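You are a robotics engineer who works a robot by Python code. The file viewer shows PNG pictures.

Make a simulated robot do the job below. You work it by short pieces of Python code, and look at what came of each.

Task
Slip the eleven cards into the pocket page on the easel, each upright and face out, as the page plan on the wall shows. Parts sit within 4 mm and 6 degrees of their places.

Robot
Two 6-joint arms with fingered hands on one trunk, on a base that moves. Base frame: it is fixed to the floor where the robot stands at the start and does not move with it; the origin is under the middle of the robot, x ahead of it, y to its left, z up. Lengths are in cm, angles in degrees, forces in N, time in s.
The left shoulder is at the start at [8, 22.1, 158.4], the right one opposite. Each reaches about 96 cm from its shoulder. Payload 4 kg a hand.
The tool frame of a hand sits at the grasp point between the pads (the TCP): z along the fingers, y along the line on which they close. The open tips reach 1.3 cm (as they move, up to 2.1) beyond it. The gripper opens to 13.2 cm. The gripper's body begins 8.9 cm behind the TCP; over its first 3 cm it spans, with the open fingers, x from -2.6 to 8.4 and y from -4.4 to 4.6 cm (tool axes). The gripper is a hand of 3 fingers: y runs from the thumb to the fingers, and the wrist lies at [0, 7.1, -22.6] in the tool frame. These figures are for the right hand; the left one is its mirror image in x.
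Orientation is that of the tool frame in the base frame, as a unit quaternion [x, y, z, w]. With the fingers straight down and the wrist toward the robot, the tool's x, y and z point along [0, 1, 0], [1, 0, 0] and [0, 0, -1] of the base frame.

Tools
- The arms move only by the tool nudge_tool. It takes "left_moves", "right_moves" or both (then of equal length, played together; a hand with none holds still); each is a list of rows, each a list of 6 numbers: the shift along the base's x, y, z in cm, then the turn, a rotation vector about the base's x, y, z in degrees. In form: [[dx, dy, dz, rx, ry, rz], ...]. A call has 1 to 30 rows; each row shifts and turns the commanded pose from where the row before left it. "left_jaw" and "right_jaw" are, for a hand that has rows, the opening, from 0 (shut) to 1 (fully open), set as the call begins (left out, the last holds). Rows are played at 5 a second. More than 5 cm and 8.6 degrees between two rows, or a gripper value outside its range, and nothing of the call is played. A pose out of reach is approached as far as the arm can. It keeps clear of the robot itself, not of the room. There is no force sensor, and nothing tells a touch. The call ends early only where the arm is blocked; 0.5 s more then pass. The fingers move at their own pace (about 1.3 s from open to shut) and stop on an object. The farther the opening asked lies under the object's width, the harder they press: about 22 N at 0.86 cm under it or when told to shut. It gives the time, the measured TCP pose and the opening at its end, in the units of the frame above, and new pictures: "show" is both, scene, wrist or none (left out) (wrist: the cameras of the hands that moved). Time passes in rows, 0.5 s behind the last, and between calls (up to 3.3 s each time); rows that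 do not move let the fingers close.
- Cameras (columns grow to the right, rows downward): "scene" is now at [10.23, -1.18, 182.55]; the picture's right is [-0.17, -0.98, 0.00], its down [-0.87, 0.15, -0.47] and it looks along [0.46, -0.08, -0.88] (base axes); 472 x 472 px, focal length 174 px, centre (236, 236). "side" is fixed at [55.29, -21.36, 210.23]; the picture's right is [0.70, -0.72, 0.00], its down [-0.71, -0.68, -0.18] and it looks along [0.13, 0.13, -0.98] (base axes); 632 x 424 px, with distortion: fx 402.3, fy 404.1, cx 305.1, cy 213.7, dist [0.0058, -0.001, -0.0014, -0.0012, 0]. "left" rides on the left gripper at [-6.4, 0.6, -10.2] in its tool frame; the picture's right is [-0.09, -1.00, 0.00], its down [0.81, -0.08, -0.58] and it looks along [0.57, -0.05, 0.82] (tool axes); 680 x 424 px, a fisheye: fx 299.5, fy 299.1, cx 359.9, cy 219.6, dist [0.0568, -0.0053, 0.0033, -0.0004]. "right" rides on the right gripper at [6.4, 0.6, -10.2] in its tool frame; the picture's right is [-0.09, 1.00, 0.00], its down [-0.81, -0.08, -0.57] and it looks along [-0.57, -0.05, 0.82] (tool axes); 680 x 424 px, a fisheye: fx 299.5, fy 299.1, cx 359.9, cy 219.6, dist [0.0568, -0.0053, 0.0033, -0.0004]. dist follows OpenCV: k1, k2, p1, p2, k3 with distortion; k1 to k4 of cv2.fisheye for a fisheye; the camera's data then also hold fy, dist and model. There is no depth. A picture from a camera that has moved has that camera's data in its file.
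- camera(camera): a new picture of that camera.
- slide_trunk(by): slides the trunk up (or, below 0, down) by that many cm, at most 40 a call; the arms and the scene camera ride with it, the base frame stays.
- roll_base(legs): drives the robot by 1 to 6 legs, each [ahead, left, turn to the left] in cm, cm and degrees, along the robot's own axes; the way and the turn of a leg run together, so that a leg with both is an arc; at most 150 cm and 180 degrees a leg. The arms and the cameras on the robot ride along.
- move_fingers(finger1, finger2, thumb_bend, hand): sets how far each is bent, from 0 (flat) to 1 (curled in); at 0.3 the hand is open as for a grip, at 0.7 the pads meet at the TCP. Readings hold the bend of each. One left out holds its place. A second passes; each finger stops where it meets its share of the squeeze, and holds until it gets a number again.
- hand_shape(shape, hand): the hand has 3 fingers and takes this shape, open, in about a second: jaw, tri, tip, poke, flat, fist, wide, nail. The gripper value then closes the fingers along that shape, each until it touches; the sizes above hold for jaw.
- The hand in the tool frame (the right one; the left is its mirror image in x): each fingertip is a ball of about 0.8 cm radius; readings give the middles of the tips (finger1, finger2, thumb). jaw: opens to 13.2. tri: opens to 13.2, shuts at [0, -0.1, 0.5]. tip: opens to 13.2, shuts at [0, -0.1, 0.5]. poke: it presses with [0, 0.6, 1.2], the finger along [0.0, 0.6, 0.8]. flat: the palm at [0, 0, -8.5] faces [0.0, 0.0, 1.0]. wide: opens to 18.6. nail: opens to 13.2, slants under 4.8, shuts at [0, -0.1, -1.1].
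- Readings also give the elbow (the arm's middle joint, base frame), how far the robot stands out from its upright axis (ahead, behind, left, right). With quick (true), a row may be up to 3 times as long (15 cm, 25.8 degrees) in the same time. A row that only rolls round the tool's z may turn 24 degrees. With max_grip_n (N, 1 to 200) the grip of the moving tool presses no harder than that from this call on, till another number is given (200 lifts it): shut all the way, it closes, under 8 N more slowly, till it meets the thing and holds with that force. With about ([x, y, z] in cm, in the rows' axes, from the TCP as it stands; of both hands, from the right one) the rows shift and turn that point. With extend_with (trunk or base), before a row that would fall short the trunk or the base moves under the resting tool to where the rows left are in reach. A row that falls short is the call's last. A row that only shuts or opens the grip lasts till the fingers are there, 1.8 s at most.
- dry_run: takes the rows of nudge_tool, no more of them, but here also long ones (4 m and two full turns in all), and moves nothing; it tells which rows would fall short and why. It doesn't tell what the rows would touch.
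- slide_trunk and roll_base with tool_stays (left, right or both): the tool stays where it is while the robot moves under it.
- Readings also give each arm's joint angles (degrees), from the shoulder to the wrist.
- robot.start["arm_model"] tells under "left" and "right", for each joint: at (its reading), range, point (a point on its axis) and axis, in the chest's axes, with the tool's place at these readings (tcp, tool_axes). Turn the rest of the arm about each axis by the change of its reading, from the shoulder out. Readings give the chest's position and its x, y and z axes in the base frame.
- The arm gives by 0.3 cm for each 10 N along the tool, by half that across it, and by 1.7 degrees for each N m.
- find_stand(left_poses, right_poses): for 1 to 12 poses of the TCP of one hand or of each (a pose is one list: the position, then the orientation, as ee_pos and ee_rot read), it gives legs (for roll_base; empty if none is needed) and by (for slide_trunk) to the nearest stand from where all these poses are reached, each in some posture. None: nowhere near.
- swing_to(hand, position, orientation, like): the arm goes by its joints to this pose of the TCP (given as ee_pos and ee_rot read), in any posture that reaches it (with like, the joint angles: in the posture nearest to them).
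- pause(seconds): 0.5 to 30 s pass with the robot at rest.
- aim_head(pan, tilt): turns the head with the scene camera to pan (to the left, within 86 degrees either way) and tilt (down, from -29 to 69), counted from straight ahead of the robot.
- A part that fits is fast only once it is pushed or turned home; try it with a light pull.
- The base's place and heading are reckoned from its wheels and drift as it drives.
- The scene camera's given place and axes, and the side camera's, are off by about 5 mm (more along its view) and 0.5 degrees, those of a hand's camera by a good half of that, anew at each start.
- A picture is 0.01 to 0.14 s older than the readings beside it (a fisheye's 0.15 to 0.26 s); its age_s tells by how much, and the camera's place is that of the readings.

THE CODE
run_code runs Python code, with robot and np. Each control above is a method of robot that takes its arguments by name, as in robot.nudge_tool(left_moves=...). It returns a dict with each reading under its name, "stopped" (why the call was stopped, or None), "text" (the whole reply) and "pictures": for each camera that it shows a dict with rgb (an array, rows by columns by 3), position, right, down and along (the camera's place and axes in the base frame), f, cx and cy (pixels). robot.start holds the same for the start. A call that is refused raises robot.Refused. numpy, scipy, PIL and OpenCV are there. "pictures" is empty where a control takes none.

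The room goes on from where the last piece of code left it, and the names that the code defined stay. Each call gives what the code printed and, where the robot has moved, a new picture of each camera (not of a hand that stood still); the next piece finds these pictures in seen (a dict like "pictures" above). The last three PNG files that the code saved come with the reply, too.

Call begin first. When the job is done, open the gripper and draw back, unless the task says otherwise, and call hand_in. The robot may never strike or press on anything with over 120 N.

Request:
begin()

```text
The code runs in /workdir/runs/start0.
clock: 0.0
left_ee_pos: [63.09, 26.02, 98.57]
left_ee_rot: [0.707, 0.708, 0.0, -0.001]
left_gripper_width: 13.17
left_shape: jaw
left_bend: [0.3, 0.3, 0.3]
left_fingertips: [[-1.2, 7.34, 0.53], [1.2, 7.41, 0.49], [-0.05, -7.47, 0.41]]
left_joint angles: [3.7, 51.7, 0.0, 15.4, -2.5, -106.9, -3.6]
left_elbow: [39.66, 24.12, 138.28]
right_ee_pos: [60.93, -30.21, 98.47]
right_ee_rot: [0.707, 0.707, 0.0, -0.001]
right_gripper_width: 13.19
right_shape: jaw
right_bend: [0.3, 0.3, 0.3]
right_fingertips: [[1.2, 7.44, 0.46], [-1.19, 7.4, 0.54], [0.0, -7.49, 0.44]]
right_joint angles: [7.7, 41.9, 0.0, 34.7, -5.5, -116.1, -8.4]
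right_elbow: [35.64, -26.06, 133.01]
trunk travel left (down, up): [-83.7, 0.3]
robot x, y, heading: [-0.27, 0.25, 0.1]
stands out: [75.8, 29.0, 30.2, 34.6]
chest position: [0.59, 0.04, 158.42]
chest axes: [[1.0, 0.0, -0.0038], [0.0, 1.0, 0.0001], [0.0038, -0.0001, 1.0]]
head pan, tilt: [-10.1, 61.7]
at 0 s; pictures: scene, right, left, side
```

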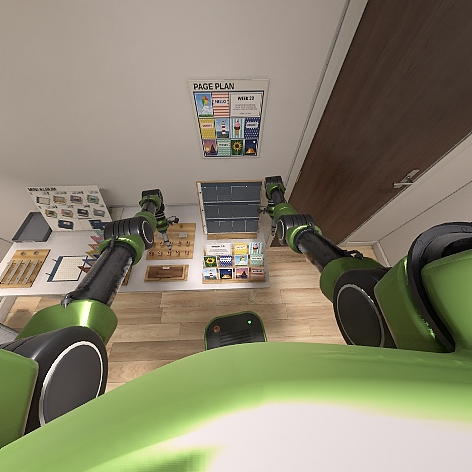

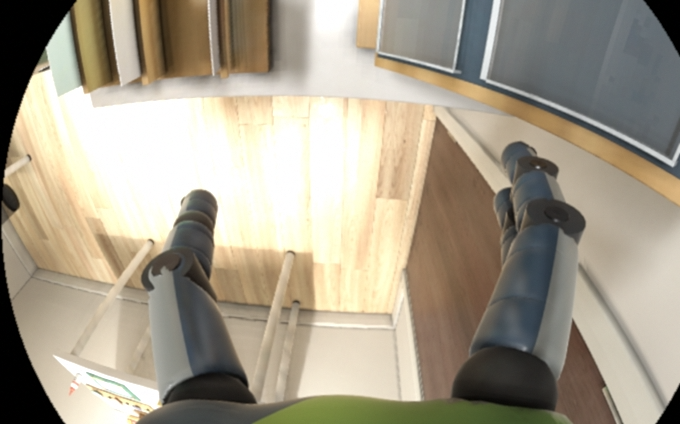

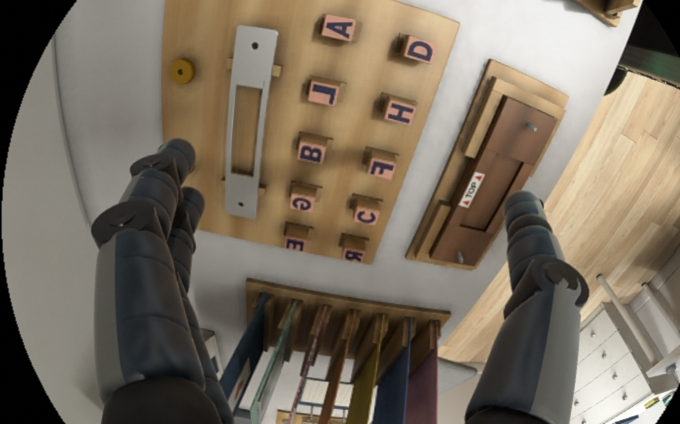

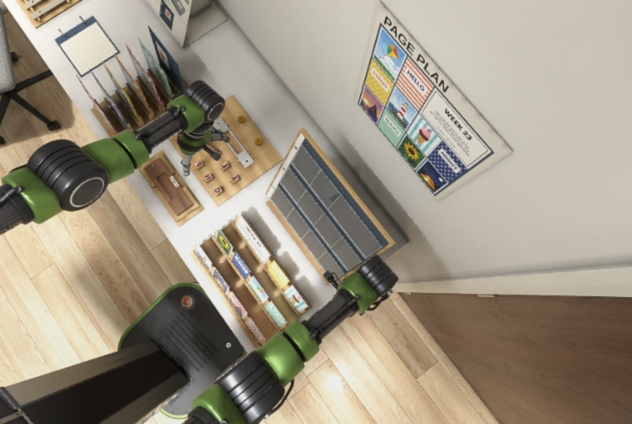

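```python
import numpy as np, cv2
from PIL import Image
print(robot.start.keys())
print(robot.start['arm_model'])
P=robot.start['pictures']
for k,v in P.items():
    print(k,{a:(b if a!='rgb' else b.shape) for a,b in v.items()})
def crop(p,x0,y0,x1,y1,s,name):
    im=p['rgb'] if isinstance(p,dict) else p
    c=im[y0:y1,x0:x1]
    c=cv2.resize(c,None,fx=s,fy=s,interpolation=cv2.INTER_CUBIC)
    Image.fromarray(c).save(name)
crop(P['scene'],170,70,300,300,5,'a.png')
crop(P['side'],170,110,420,370,4,'b.png')
crop(P['side'],340,0,520,210,5,'c.png')
```

```text
dict_keys(['stopped', 'text', 'clock', 'left_ee_pos', 'left_ee_rot', 'left_gripper_width', 'left_shape', 'left_bend', 'left_fingertips', 'left_joint angles', 'left_elbow', 'right_ee_pos', 'right_ee_rot', 'right_gripper_width', 'right_shape', 'right_bend', 'right_fingertips', 'right_joint angles', 'right_elbow', 'trunk travel left (down, up)', 'robot x, y, heading', 'stands out', 'chest position', 'chest axes', 'head pan, tilt', 'pictures', 'arm_model'])
{'left': {'at': [3.71, 51.65, 0.0, 15.44, -2.48, -106.87, -3.57], 'range': [[-107.0, 107.0], [-66.0, 124.0], [0.0, 0.0], [2.0, 147.0], [-164.0, 164.0], [-115.0, 115.0], [-172.0, 172.0]], 'point': [[7.36, 22.1, 10.4], [7.4, 22.1, 0.04], [16.23, 22.67, -6.91], [39.17, 24.16, -20.13], [47.78, 24.71, -27.85], [69.2, 26.1, -36.82], [64.73, 26.1, -42.21]], 'axis': [[-0.0038, 0.0001, 1.0], [0.0648, -0.9979, 0.0004], [0.0, 0.0, 0.0], [0.0648, -0.9979, 0.0004], [-0.9207, -0.0596, 0.3858], [0.048, -0.9981, -0.0395], [0.6378, 0.0002, 0.7702]], 'slides': [False, False, False, False, False, False, False], 'tcp': [62.27, 26.09, -59.43], 'tool_axes': [[-0.0001, 1.0, -0.0002], [1.0, 0.0001, 0.0064], [0.0064, -0.0002, -1.0]]}, 'right': {'at': [7.71, 41.86, 0.0, 34.71, -5.49, -116.07, -8.35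], 'range': [[-107.0, 107.0], [-66.0, 124.0], [0.0, 0.0], [2.0, 147.0], [-164.0, 164.0], [-115.0, 115.0], [-172.0, 172.0]], 'point': [[7.36, -22.06, 10.41], [7.4, -22.06, 0.05], [14.87, -23.07, -8.3], [35.09, -25.81, -25.24], [44.79, -27.12, -31.44], [67.23, -30.16, -36.76], [62.76, -30.16, -42.15]], 'axis': [[0.0038, -0.0001, -1.0], [-0.1342, -0.9909, -0.0004], [0.0, 0.0, 0.0], [-0.1342, -0.9909, -0.0004], [0.9647, -0.1306, -0.2286], [-0.1119, -0.9894, 0.0928], [-0.638, 0.0, -0.7701]], 'slides': [False, False, False, False, False, False, False], 'tcp': [60.3, -30.16, -59.36], 'tool_axes': [[0.0001, 1.0, -0.0001], [1.0, -0.0001, 0.0063], [0.0063, -0.0001, -1.0]]}}
scene {'position': array([ 10.23,  -1.18, 182.55]), 'right': array([-1.747e-01, -9.846e-01,  6.000e-04]), 'down': array([-0.8686,  0.1539, -0.471 ]), 'along': array([ 0.4637, -0.0828, -0.8821]), 'f': 173.9, 'cx': 236.0, 'cy': 236.0, 'age_s': 0.04, 'rgb': (472, 472, 3)}
right {'position': array([ 61.66, -23.77, 108.73]), 'right': array([ 0.9957, -0.0929, -0.0019]), 'down': array([-0.0749, -0.8152,  0.5742]), 'along': array([-0.0549, -0.5716, -0.8187]), 'f': 299.5, 'cx': 359.9, 'cy': 219.6, 'fy': 299.1, 'dist': array([ 0.0568, -0.0053,  0.0033, -0.0004]), 'model': 'fisheye', 'age_s': 0.207, 'rgb': (424, 680, 3)}
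left {'position': array([ 63.63,  19.58, 108.66]), 'right': array([-0.9956, -0.0942,  0.0011]), 'down': array([-0.0764,  0.8147,  0.5748]), 'along': array([-0.055 ,  0.5722, -0.8183]), 'f': 299.5, 'cx': 359.9, 'cy': 219.6, 'fy': 299.1, 'dist': array([ 0.0568, -0.0053,  0.0033, -0.0004]), 'model': 'fisheye', 'age_s': 0.221, 'rgb': (424, 680, 3)}
side {'position': array([ 55.29, -21.36, 210.23]), 'right': array([ 0.6963, -0.7178,  0.    ]), 'down': array([-0.706 , -0.6848, -0.1805]), 'along': array([ 0.1296,  0.1257, -0.9836]), 'f': 402.3, 'cx': 305.1, 'cy': 213.7, 'fy': 404.1, 'dist': array([ 0.0058, -0.001 , -0.0014, -0.0012,  0.    ]), 'model': 'radial', 'age_s': 0.039, 'rgb': (424, 632, 3)}
at 0 s; pictures: a.png, b.png, c.png
```

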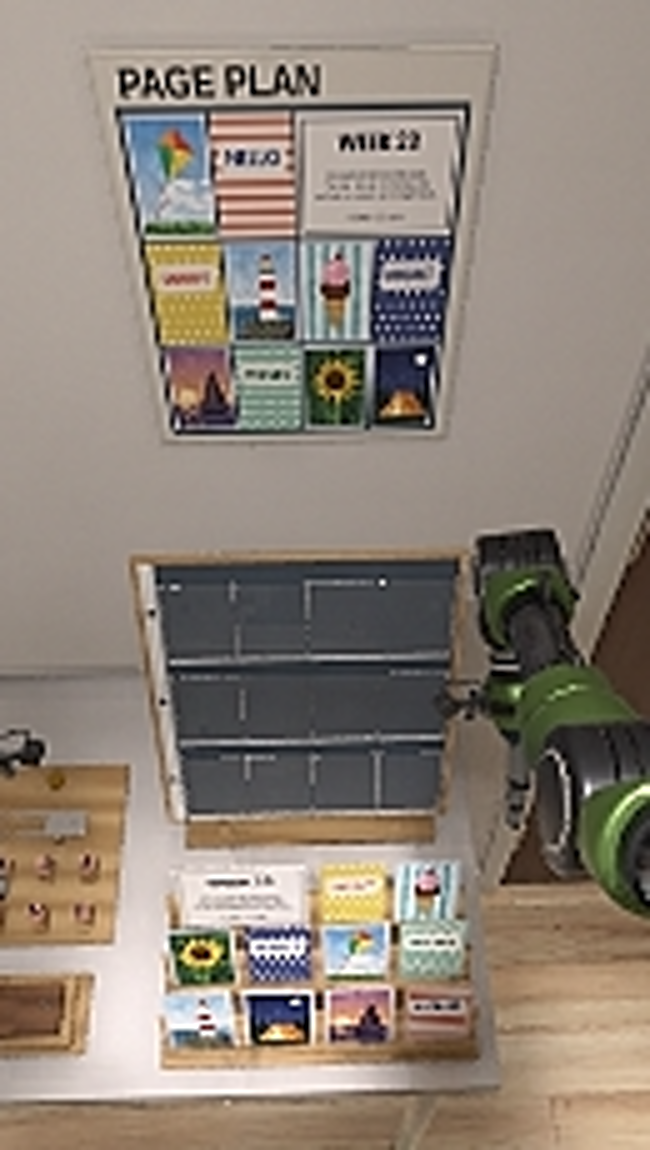

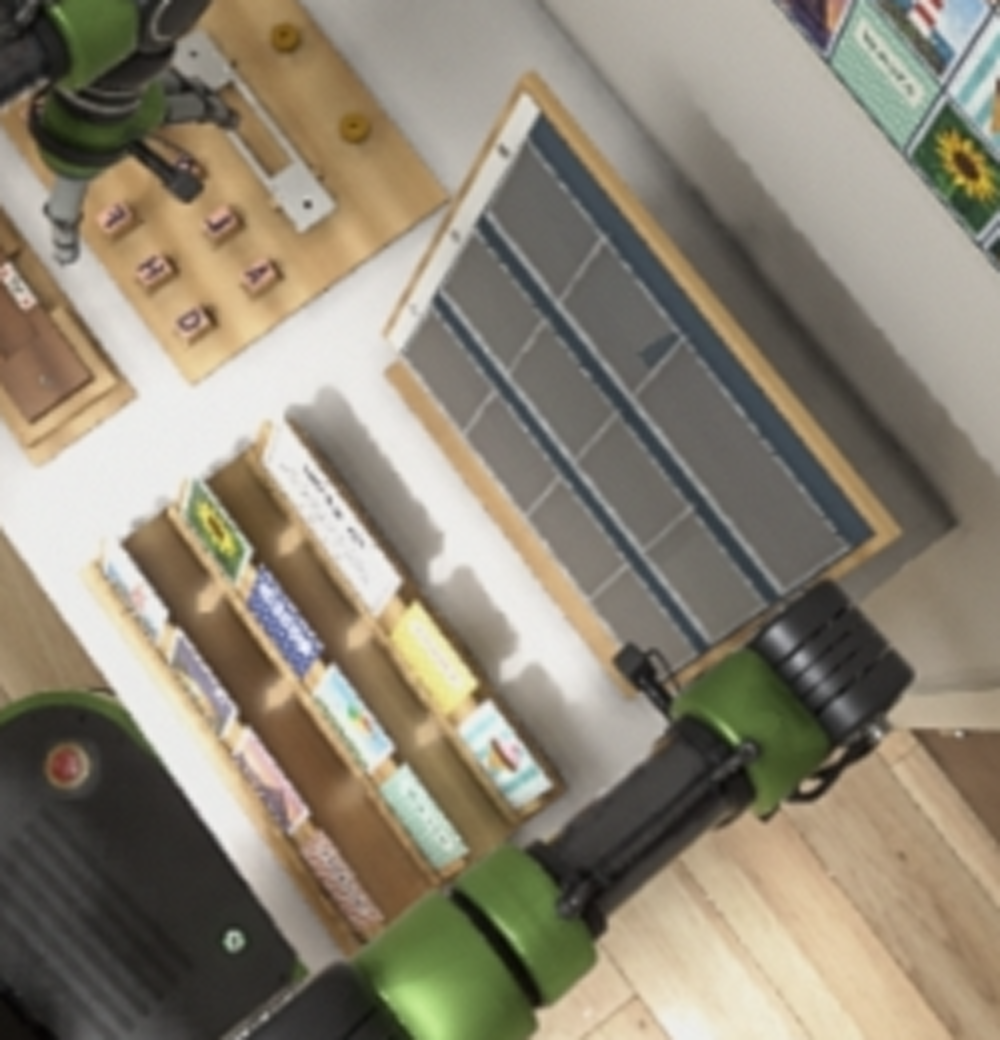

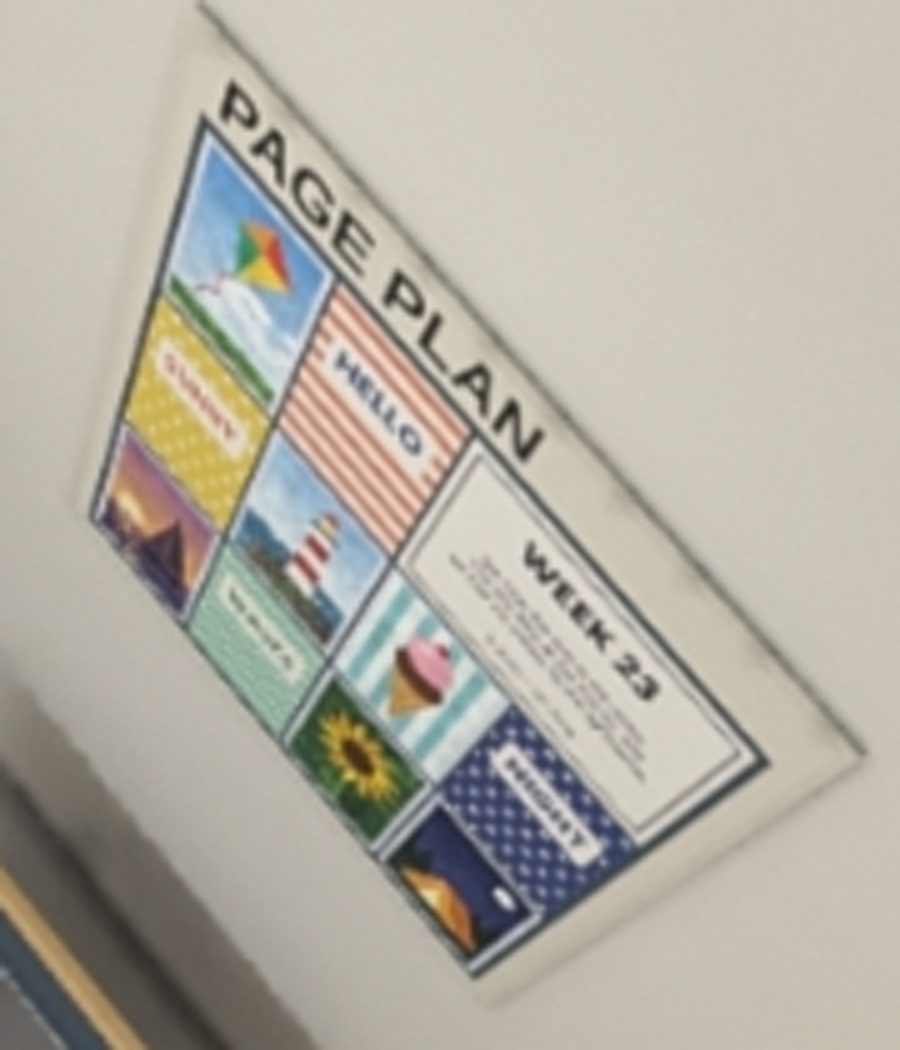

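```python
from scipy.spatial.transform import Rotation as Rot
def Kof(p):
    return np.array([[p['f'],0,p['cx']],[0,p.get('fy',p['f']),p['cy']],[0,0,1.]])
def Rof(p):
    R=np.array([p['right'],p['down'],p['along']],float)
    U,S,Vt=np.linalg.svd(R); return U@Vt
def ray(p,uv):
    uv=np.array(uv,float).reshape(-1,1,2)
    K=Kof(p); m=p.get('model')
    if m=='fisheye':
        pts=uv.reshape(-1,2)
        x=(pts[:,0]-K[0,2])/K[0,0]; y=(pts[:,1]-K[1,2])/K[1,1]
        td=np.hypot(x,y); th=td.copy(); k=p['dist']
        for _ in range(20):
            f=th*(1+k[0]*th**2+k[1]*th**4+k[2]*th**6+k[3]*th**8)-td
            df=1+3*k[0]*th**2+5*k[1]*th**4+7*k[2]*th**6+9*k[3]*th**8
            th-=f/df
        s=np.sin(th)/np.maximum(td,1e-9)
        d=np.stack([x*s,y*s,np.cos(th)],1)
    else:
        dist=np.array(p['dist'],float) if m=='radial' else np.zeros(5)
        n=cv2.undistortPoints(uv,K,dist).reshape(-1,2)
        d=np.c_[n,np.ones(len(n))]; d/=np.linalg.norm(d,axis=1)[:,None]
    return d@Rof(p)
def proj(p,X):
    X=np.array(X,float).reshape(-1,3)
    c=(X-p['position'])@Rof(p).T
    K=Kof(p); m=p.get('model')
    if m=='fisheye':
        r=np.hypot(c[:,0],c[:,1]); th=np.arctan2(r,c[:,2]); k=p['dist']
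        td=th*(1+k[0]*th**2+k[1]*th**4+k[2]*th**6+k[3]*th**8)
        s=td/np.maximum(r,1e-9)
        return np.stack([K[0,0]*c[:,0]*s+K[0,2],K[1,1]*c[:,1]*s+K[1,2]],1)
    dist=np.array(p['dist'],float) if m=='radial' else np.zeros(5)
    return cv2.projectPoints(c.reshape(-1,1,3),np.zeros(3),np.zeros(3),K,dist)[0].reshape(-1,2)
def tri(obs):
    A=np.zeros((3,3)); b=np.zeros(3); L=[]
    for p,uv in obs:
        d=ray(p,uv)[0]; M=np.eye(3)-np.outer(d,d); A+=M; b+=M@p['position']; L.append((M,p['position']))
    X=np.linalg.solve(A,b)
    return X,[round(float(np.linalg.norm(M@(X-o))),2) for M,o in L]
def hit(p,uv,n,d0):
    d=ray(p,uv); n=np.array(n,float); t=(d0-n@p['position'])/(d@n)
    return p['position']+d*t[:,None]
np.set_printoptions(precision=2,suppress=True,linewidth=160)
S0=P['scene'];D0=P['side']
def sc(x,y): return (170+(x+.5)/5-.5,70+(y+.5)/5-.5)
def sd(x,y): return (170+(x+.5)/4-.5,110+(y+.5)/4-.5)
for n,a,b in [('easel TL',(131,556),(528,72)),('easel TR',(470,548),(900,530)),('easel BL',(172,820),(384,335)),
  ('week TL',(178,866),(287,421)),('week TR',(305,866),(402,580)),('ice TR',(462,864),(553,790)),('ice TL',(398,864),(492,700)),
  ('sunfl TL',(168,928),(195,478)),('waves TR',(466,924),(467,852)),('light TL',(166,992),(112,540)),('rack BL',(162,1066),(88,575)),('tableFR',(500,1088),(0,0))]:
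    print(n,tri([(S0,sc(*a)),(D0,sd(*b))]))
```

```text
easel TL (array([ 83.41,   7.45, 113.57]), [0.42, 0.42])
easel TR (array([ 78.24, -28.97, 113.56]), [0.42, 0.42])
easel BL (array([68.12,  9.36, 82.4 ]), [0.49, 0.49])
week TL (array([57.56,  8.32, 89.58]), [0.59, 0.59])
week TR (array([55.17, -6.49, 89.1 ]), [0.55, 0.55])
ice TR (array([ 52.16, -25.18,  88.97]), [0.71, 0.71])
ice TL (array([ 53.6 , -17.53,  88.87]), [0.57, 0.57])
sunfl TL (array([49.69, 10.09, 90.04]), [0.62, 0.62])
waves TR (array([ 44.62, -23.75,  88.89]), [0.69, 0.69])
light TL (array([42.16, 11.01, 90.29]), [0.53, 0.53])
rack BL (array([37.46, 13.85, 77.66]), [0.7, 0.7])
tableFR (array([ 35.67,  -2.3 , 169.65]), [23.06, 23.06])
at 0 s; pictures: none, as the robot has not moved
```

```python
from scipy.optimize import least_squares
AM=robot.start['arm_model']
def fk(hand,q,allpts=False):
    m=AM[hand]; R=np.eye(3); t=np.zeros(3); pts=[]
    for i in range(7):
        a=np.array(m['axis'][i],float); p=np.array(m['point'][i],float)
        pts.append(R@p+t)
        if np.linalg.norm(a)<.5: continue
        Ri=Rot.from_rotvec(a/np.linalg.norm(a)*np.radians(q[i]-m['at'][i])).as_matrix()
        t=t+R@(p-Ri@p); R=R@Ri
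    T=R@np.array(m['tcp'])+t; RT=R@np.array(m['tool_axes']).T
    return (T,RT,pts) if allpts else (T,RT)
IDX=[0,1,3,4,5,6]
def ik(hand,pos,R,chest,q0=None,n=25,seed=0):
    cp,cR=chest
    pc=cR.T@(np.array(pos)-cp); Rc=cR.T@R
    rg=np.array(AM[hand]['range'])[IDX]; rng=np.random.default_rng(seed); sols=[]
    def f(x):
        q=np.zeros(7); q[IDX]=x; T,RT=fk(hand,q)
        return np.r_[T-pc,Rot.from_matrix(RT@Rc.T).as_rotvec()*30]
    starts=[np.array(q0)[IDX]] if q0 is not None else [rng.uniform(rg[:,0],rg[:,1]) for _ in range(n)]
    for x0 in starts:
        lo=rg[:,0]-(0 if q0 is None else 60); hi=rg[:,1]+(0 if q0 is None else 60)
        r=least_squares(f,np.clip(x0,lo+.1,hi-.1),bounds=(lo,hi),max_nfev=60)
        if r.cost<1e-3 and not any(np.abs(r.x-s).max()<1 for s in sols): sols.append(r.x)
    return sols
def chest_of(r): return np.array(r['chest position']),np.array(r['chest axes']).T
last=robot.start
def Rz(a): return Rot.from_euler('z',a,degrees=True).as_matrix()
def Ry(a): return Rot.from_euler('y',a,degrees=True).as_matrix()
def Rx(a): return Rot.from_euler('x',a,degrees=True).as_matrix()
RD=np.array([[0,1,0],[1,0,0],[0,0,-1.]]).T
ch=chest_of(last)
for hand in ['right','left']:
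  for name,pos,lean in [('rack front',(41,7,89),10),('rack back R',(53,-21,89),10),('bot L',(71,2,102),8),('top R',(78,-20,121),8)]:
    for flip in [0,180]:
        R=Rz(-8)@Ry(lean)@Rz(flip)@RD
        print(hand,name,flip,ik(hand,pos,R,ch,n=14))
```

```text
right rack front 0 [array([ -32.15,   30.88,   33.49, -149.32,  104.47, -143.11]), array([ -32.15,   30.91,   33.45,   30.67, -104.46,   36.89])]
right rack front 180 [array([-44.48,   7.91,  72.61, 153.76,  63.7 ,  60.75]), array([ -44.49,    7.92,   72.61,  -26.26,  -63.71, -119.23])]
right rack back R 0 []
right rack back R 180 [array([  -1.99,    7.89,   72.64,   -6.4 ,  -51.09, -167.29])]
right bot L 0 []
right bot L 180 [array([-22.54,  56.89,  12.11, 156.8 ,  43.09,  43.96]), array([ -22.55,   56.89,   12.12,  -23.22,  -43.1 , -136.02])]
right top R 0 []
right top R 180 [array([  -2.23,   53.05,   52.3 ,   -5.62,  -73.84, -169.73])]
left rack front 0 []
left rack front 180 [array([ -26.15,   -5.75,   88.13,  -11.08,  -54.15, -157.61])]
left rack back R 0 []
left rack back R 180 []
left bot L 0 []
left bot L 180 [array([ -18.34,   45.06,   35.58,   -7.21,  -49.3 , -166.5 ])]
left top R 0 []
left top R 180 []
at 0 s; pictures: none, as the robot has not moved
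```

```python
def pose(hand,r=None):
    r=r or last
    return np.array(r[hand+'_ee_pos']),Rot.from_quat(r[hand+'_ee_rot']).as_matrix()
CMD={h:pose(h) for h in ['left','right']}
def rows_to(p0,R0,p1,R1,step=3.,astep=6.):
    dp=np.array(p1)-p0; rv=np.degrees(Rot.from_matrix(R1@R0.T).as_rotvec())
    n=max(1,int(np.ceil(max(np.linalg.norm(dp)/step,np.linalg.norm(rv)/astep)-1e-6)))
    return [list(map(float,np.r_[dp/n,rv/n]))]*n
def path_check(hand,p1,R1,p0=None,R0=None,q=None,n=8,verbose=True):
    if p0 is None: p0,R0=CMD[hand]
    if q is None: q=np.array(last[hand+'_joint angles'],float)
    rv=Rot.from_matrix(R1@R0.T).as_rotvec(); rg=np.array(AM[hand]['range'])[IDX]; worst=99
    for s in np.linspace(0,1,n+1)[1:]:
        sol=ik(hand,p0+(np.array(p1)-p0)*s,Rot.from_rotvec(rv*s).as_matrix()@R0,chest_of(last),q0=q)
        if not sol: print('no ik at',s); return None
        q=np.zeros(7); q[IDX]=sol[0]; mg=np.minimum(sol[0]-rg[:,0],rg[:,1]-sol[0]).min(); worst=min(worst,mg)
        if verbose: print(round(s,2),sol[0].round(0),round(mg,1))
    return q,worst
def upd(r):
    global last
    last=r
    if r.get('stopped'): print('STOPPED:',r['stopped'])
    return r
def goto(hand,p1,R1=None,step=3.,astep=6.,jaw=None,show=None,hold=0,**kw):
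    p0,R0=CMD[hand]
    if R1 is None: R1=R0
    rows=rows_to(p0,R0,p1,R1,step,astep)+[[0.]*6]*hold
    while rows:
        a={hand+'_moves':rows[:30]}; rows=rows[30:]
        if jaw is not None: a[hand+'_jaw']=jaw
        if show and not rows: a['show']=show
        r=upd(robot.nudge_tool(**a,**kw))
        if r['stopped']:
            CMD[hand]=pose(hand); print(r['text']); raise RuntimeError('stopped')
    CMD[hand]=(np.array(p1,float),R1)
    p,R=pose(hand); e=p-np.array(p1); ea=np.degrees(Rot.from_matrix(R@R1.T).as_rotvec())
    if np.linalg.norm(e)>.25 or np.linalg.norm(ea)>.8: print('pose err',e,ea)
    return r
r=goto('right',[50,-32,112])
print(r['text'])
def lookR(pitch,yaw=-8):
    # tool x up, z forward, pitched down by pitch
    R=np.array([[0,0,1],[0,-1,0],[1,0,0.]]).T
    return Rz(yaw)@Ry(pitch)@R
path_check('right',[55,-12,112],lookR(10,10))
```

```text
pose err [ 10.95   1.79 -13.5 ] [-0.    0.16  0.  ]
clock: 0.5
left_ee_pos: [63.09, 26.0, 98.61]
left_ee_rot: [0.707, 0.708, -0.001, -0.001]
left_gripper_width: 13.17
left_shape: jaw
left_bend: [0.3, 0.3, 0.3]
left_fingertips: [[-1.2, 7.34, 0.53], [1.2, 7.41, 0.49], [-0.05, -7.47, 0.41]]
left_joint angles: [3.7, 52.0, 0.0, 14.9, -2.5, -106.7, -3.5]
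left_elbow: [39.75, 24.03, 138.1]
right_ee_pos: [60.95, -30.21, 98.5]
right_ee_rot: [0.707, 0.707, -0.001, -0.002]
right_gripper_width: 13.19
right_shape: jaw
right_bend: [0.3, 0.3, 0.3]
right_fingertips: [[1.2, 7.44, 0.46], [-1.19, 7.4, 0.54], [0.0, -7.49, 0.44]]
right_joint angles: [7.7, 42.0, 0.0, 34.5, -5.5, -116.1, -8.3]
right_elbow: [35.81, -25.76, 133.11]
right hand out of reach, approached as far as the arm can: row 1 (row 1: joint 5 at its end (1 is at the shoulder); short by 2.8 cm and 0.0 degrees)
right joints allow a turn about the tool's z of: [180.0, -160.0]
trunk travel left (down, up): [-83.7, 0.3]
robot x, y, heading: [-0.27, 0.25, 0.1]
stands out: [75.8, 29.0, 30.2, 34.6]
chest position: [0.6, 0.04, 158.42]
chest axes: [[1.0, 0.0, -0.0038], [0.0, 1.0, 0.0001], [0.0038, -0.0001, 1.0]]
head pan, tilt: [-10.1, 61.7]
0.12 [  14.   18.   96.    7. -149.   -4.] -34.1
0.25 [  16.   14.  101.   26. -143.   11.] -27.7
0.38 [  18.    9.  105.   38. -133.   20.] -18.1
0.5 [  19.    3.  109.   47. -121.   24.] -6.0
0.62 [  18.   -3.  111.   54. -107.   25.] 8.2
0.75 [ 16.  -9. 111.  61. -90.  23.] 24.6
0.88 [ 11. -15. 109.  69. -72.  18.] 38.1
1.0 [  2. -17. 104.  83. -52.   9.] 42.6
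at 0 s; pictures: scene, side
```

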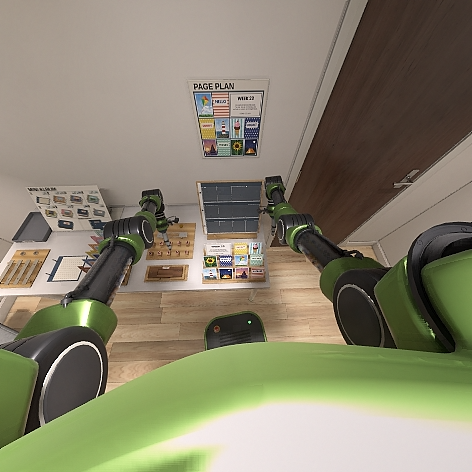

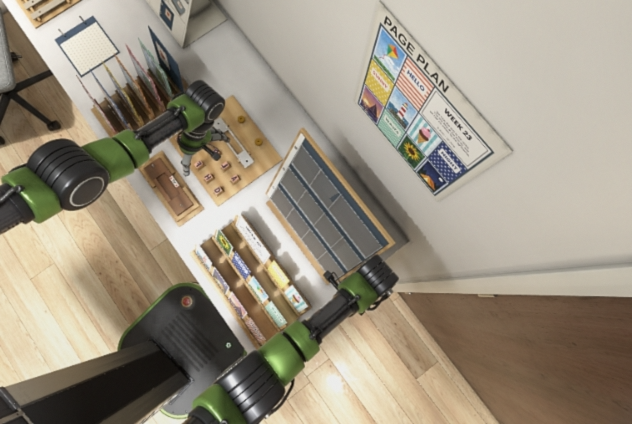

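```python
CMD['right']=pose('right')
def goto(hand,p1,R1=None,step=3.,astep=6.,jaw=None,show=None,hold=0,**kw):
    p0,R0=CMD[hand]
    if R1 is None: R1=R0
    rows=rows_to(p0,R0,p1,R1,step,astep)+[[0.]*6]*hold
    while rows:
        a={hand+'_moves':rows[:30]}; rows=rows[30:]
        if jaw is not None: a[hand+'_jaw']=jaw
        if show and not rows: a['show']=show
        r=upd(robot.nudge_tool(**a,**kw))
        if r['stopped'] or 'out of reach' in r['text']:
            CMD[hand]=pose(hand); print(r['text']); raise RuntimeError('stopped')
    CMD[hand]=(np.array(p1,float),R1)
    p,R=pose(hand); e=p-np.array(p1); ea=np.degrees(Rot.from_matrix(R@R1.T).as_rotvec())
    if np.linalg.norm(e)>.25 or np.linalg.norm(ea)>.8: print('pose err',e,ea)
    return r
A=([58,-34,104],Ry(-25)@RD)
B=([54,-34,112],Ry(-55)@RD)
C=([57,-14,112],lookR(10,5))
q,w=path_check('right',*A,n=4)
q,w=path_check('right',*B,p0=np.array(A[0]),R0=A[1],q=q,n=4)
q,w=path_check('right',*C,p0=np.array(B[0]),R0=B[1],q=q,n=6)
```

```text
0.25 [   9.   33.   53.   -6. -120.  -11.] -4.6
0.5 [  11.   26.   67.   -6. -120.  -12.] -5.5
0.75 [  12.   21.   78.   -5. -120.  -14.] -4.5
1.0 [  14.   16.   87.   -4. -117.  -16.] -2.4
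0.25 [  16.   11.   97.   -2. -114.  -16.] 0.5
0.5 [  17.    5.  105.    0. -110.  -17.] 4.6
0.75 [  19.    0.  112.    2. -105.  -18.] 9.8
1.0 [ 21.  -5. 118.   5. -99. -19.] 15.9
0.17 [ 21.  -6. 117.  18. -98.  -9.] 17.3
0.33 [ 20.  -8. 116.  30. -93.  -0.] 22.1
0.5 [ 18. -10. 114.  42. -85.   7.] 30.0
0.67 [ 15. -13. 111.  53. -74.  12.] 35.7
0.83 [ 10. -15. 108.  66. -62.  13.] 39.3
1.0 [  2. -16. 103.  82. -47.  10.] 44.0
at 0 s; pictures: none, as the robot has not moved
```

```python
A=([60,-35,100],Ry(-25)@RD)
B=([56,-35,110],Ry(-60)@RD)
q,w=path_check('right',*A,n=5)
q,w=path_check('right',*B,p0=np.array(A[0]),R0=A[1],q=q,n=4)
print(robot.dry_run(right_moves=rows_to(*CMD['right'],*A)+rows_to(np.array(A[0]),A[1],*B))['text'])
```

```text
0.2 [   9.   36.   45.   -6. -117.  -10.] -1.5
0.4 [  10.   31.   55.   -6. -116.  -11.] -1.3
0.6 [  12.   27.   63.   -5. -115.  -13.] 0.3
0.8 [  13.   23.   70.   -5. -112.  -14.] 2.7
1.0 [  15.   20.   75.   -4. -109.  -16.] 5.8
0.25 [  16.   13.   88.   -2. -107.  -17.] 8.5
0.5 [  18.    6.   98.    1. -102.  -18.] 13.0
0.75 [ 20.   1. 106.   4. -96. -19.] 19.0
1.0 [ 22.  -5. 112.   7. -89. -21.] 26.2
right hand would fall short: row 1, 2, 3, 4, 5, 6, 7, 8, 9, 10, 11 (row 1: joint 5 at its end (1 is at the shoulder); short by 0.9 cm and 4.0 degrees; another posture of the arm reaches the last pose; with extend_with the robot looks for a place from which the rows are in reach)
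right fingertips at the last pose, as now bent (base frame): [[60.0, -33.7, 116.6], [60.0, -36.1, 116.6], [52.5, -34.9, 103.7]]
at 0 s; pictures: scene, side
```

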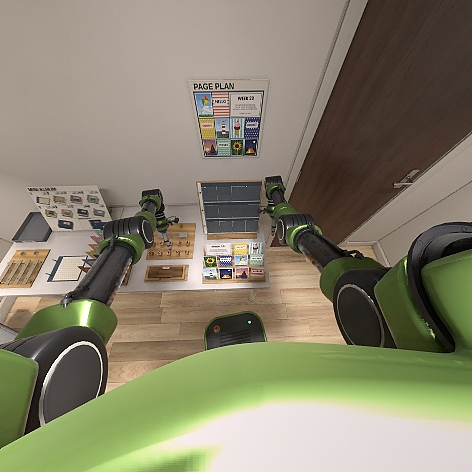

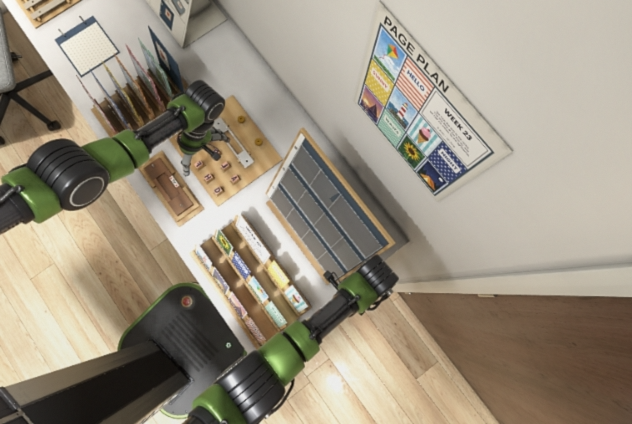

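```python
A0=([62.5,-35,98.5],Ry(-10)@RD)
A=([61,-36,100],Ry(-28)@RD)
B=([56,-35,110],Ry(-60)@RD)
q,w=path_check('right',*A0,n=2)
t=robot.dry_run(right_moves=rows_to(*CMD['right'],*A0,step=5,astep=8)+rows_to(np.array(A0[0]),A0[1],*A)+rows_to(np.array(A[0]),A[1],*B))['text']
print(t)
if 'fall short' not in t:
    goto('right',*A0,step=5,astep=8);goto('right',*A);goto('right',*B);r=goto('right',*C,show='both')
    print(r['text'])
```

```text
0.5 [  10.   40.   38.   -6. -113.  -11.] 2.1
1.0 [  13.   37.   44.   -7. -110.  -13.] 4.6
every row is in reach
right fingertips at the last pose, as now bent (base frame): [[60.0, -33.7, 116.6], [60.0, -36.1, 116.6], [52.5, -34.9, 103.7]]
pose err [-0.11  0.25  0.28] [-0.15 -0.06 -0.09]
pose err [-0.1   0.18  0.47] [-0.2  -0.07 -0.22]
pose err [0.07 0.19 0.43] [ 0.01 -0.38 -0.18]
pose err [-0.15 -0.02  0.42] [ 0.1  -0.09 -0.13]
clock: 9.6
left_ee_pos: [62.88, 26.02, 98.62]
left_ee_rot: [0.707, 0.708, 0.0, -0.001]
left_gripper_width: 13.17
left_shape: jaw
left_bend: [0.3, 0.3, 0.3]
left_fingertips: [[-1.2, 7.34, 0.53], [1.2, 7.41, 0.49], [-0.05, -7.47, 0.41]]
left_joint angles: [3.7, 52.1, 0.0, 14.6, -2.5, -106.6, -3.5]
left_elbow: [39.75, 24.27, 138.51]
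right_ee_pos: [56.85, -14.02, 112.42]
right_ee_rot: [0.765, 0.032, 0.643, -0.028]
right_gripper_width: 13.19
right_shape: jaw
right_bend: [0.3, 0.3, 0.3]
right_fingertips: [[1.2, 7.44, 0.46], [-1.19, 7.4, 0.54], [0.0, -7.49, 0.44]]
right_joint angles: [1.8, -16.4, 0.0, 104.3, 81.7, -47.2, 10.5]
right_elbow: [1.12, -21.95, 121.55]
right joints allow a turn about the tool's z of: [70.0, -260.0]
trunk travel left (down, up): [-83.7, 0.3]
robot x, y, heading: [-0.27, 0.25, 0.1]
stands out: [75.7, 29.0, 30.2, 29.4]
chest position: [0.49, 0.08, 158.39]
chest axes: [[1.0, 0.0, -0.0025], [0.0, 1.0, -0.0002], [0.0025, 0.0002, 1.0]]
head pan, tilt: [-10.1, 61.7]
at 10 s; pictures: scene, right, side
```

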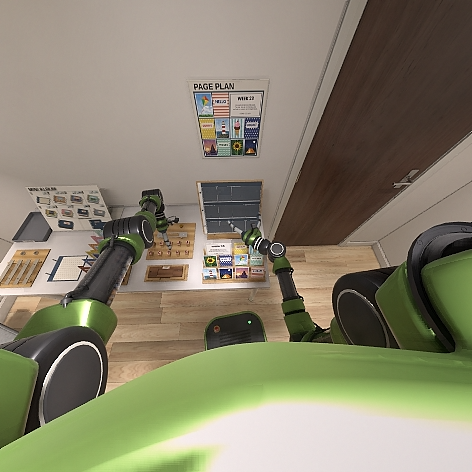

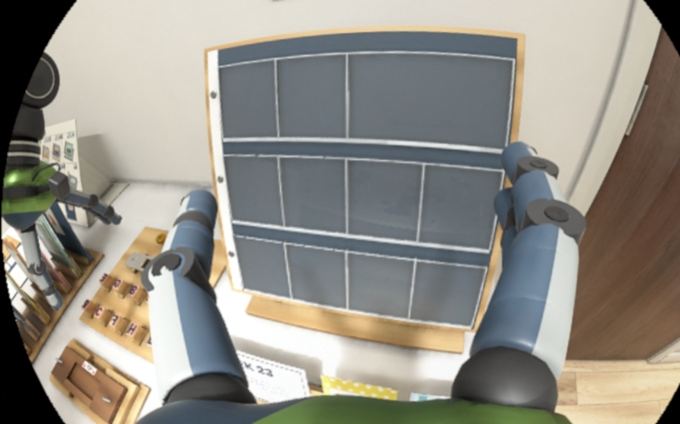

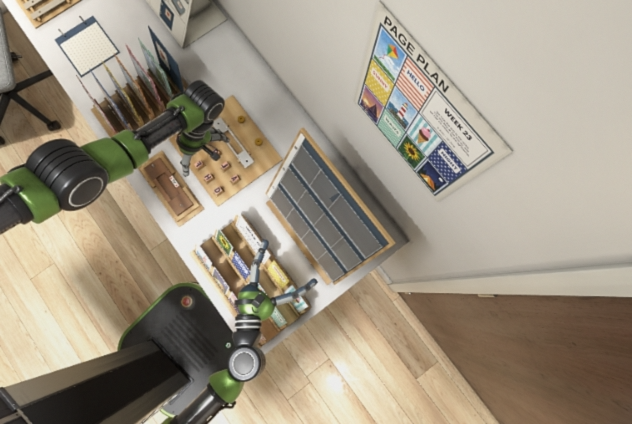

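```python
import pickle
V={}
V['e0']=seen['right']
def goto(hand,p1,R1=None,step=3.,astep=6.,jaw=None,show=None,hold=0,sync=True,quiet=False,**kw):
    p0,R0=pose(hand) if sync else CMD[hand]
    if R1 is None: R1=CMD[hand][1]
    rows=rows_to(p0,R0,p1,R1,step,astep)+[[0.]*6]*hold
    while rows:
        a={hand+'_moves':rows[:30]}; rows=rows[30:]
        if jaw is not None: a[hand+'_jaw']=jaw
        if show and not rows: a['show']=show
        r=upd(robot.nudge_tool(**a,**kw))
        if r['stopped'] or 'out of reach' in r['text']:
            CMD[hand]=pose(hand); print(r['text']); raise RuntimeError('stopped')
    CMD[hand]=(np.array(p1,float),R1)
    p,R=pose(hand); e=p-np.array(p1); ea=np.degrees(Rot.from_matrix(R@R1.T).as_rotvec())
    if not quiet and (np.linalg.norm(e)>.2 or np.linalg.norm(ea)>.8): print('pose err',e,ea)
    return r
def snap(cam,wait=0.5):
    if wait: upd(robot.pause(seconds=wait))
    return robot.camera(camera=cam)['pictures'][cam]
def view(p,target,fov=40,size=900,up=(0,0,1),name=None,pts=None,lines=None,h=None):
    z=np.array(target,float)-p['position']; z/=np.linalg.norm(z)
    x=np.cross(z,np.array(up,float)); x/=np.linalg.norm(x); y=np.cross(z,x)
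    h=h or size
    f=size/2/np.tan(np.radians(fov/2))
    v=dict(position=p['position'],right=x,down=y,along=z,f=f,cx=size/2,cy=h/2)
    u,w=np.meshgrid(np.arange(size),np.arange(h))
    D=((u-size/2)/f)[...,None]*x+((w-h/2)/f)[...,None]*y+z
    uv=proj(p,p['position']+D.reshape(-1,3)).reshape(h,size,2).astype(np.float32)
    im=cv2.remap(p['rgb'],uv[...,0],uv[...,1],cv2.INTER_CUBIC); v['rgb']=im.copy()
    if pts is not None:
        for q in proj(v,pts): cv2.circle(im,(int(round(q[0])),int(round(q[1]))),3,(255,0,0),1)
    if lines is not None:
        for L in lines:
            q=proj(v,L); cv2.polylines(im,[np.round(q*16).astype(np.int32)],False,(255,0,255),1,cv2.LINE_AA,4)
    v['ov']=im
    if name: Image.fromarray(im).save(name)
    return v
V['e0']=snap('right')
print(pose('right')[0],V['e0']['position'])
goto('right',[66,-11,118],lookR(25,-8)); V['e1']=snap('right'); print(pose('right')[0])
goto('right',[60,-10,101],lookR(-5,-8)); V['e2']=snap('right'); print(pose('right')[0])
for k,n in [('e0','a.png'),('e1','b.png'),('e2','c.png')]: crop(V[k],100,0,600,424,2.5,n)
```

```text
[ 56.86 -14.03 112.4 ] [ 48.21 -15.34 120.4 ]
pose err [ 0.16  0.08 -0.2 ] [-0.01 -0.02 -0.3 ]
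[ 66.14 -10.94 117.78]
[ 60.04  -9.91 100.99]
at 14 s; pictures: scene, right, side, a.png, b.png, c.png
```

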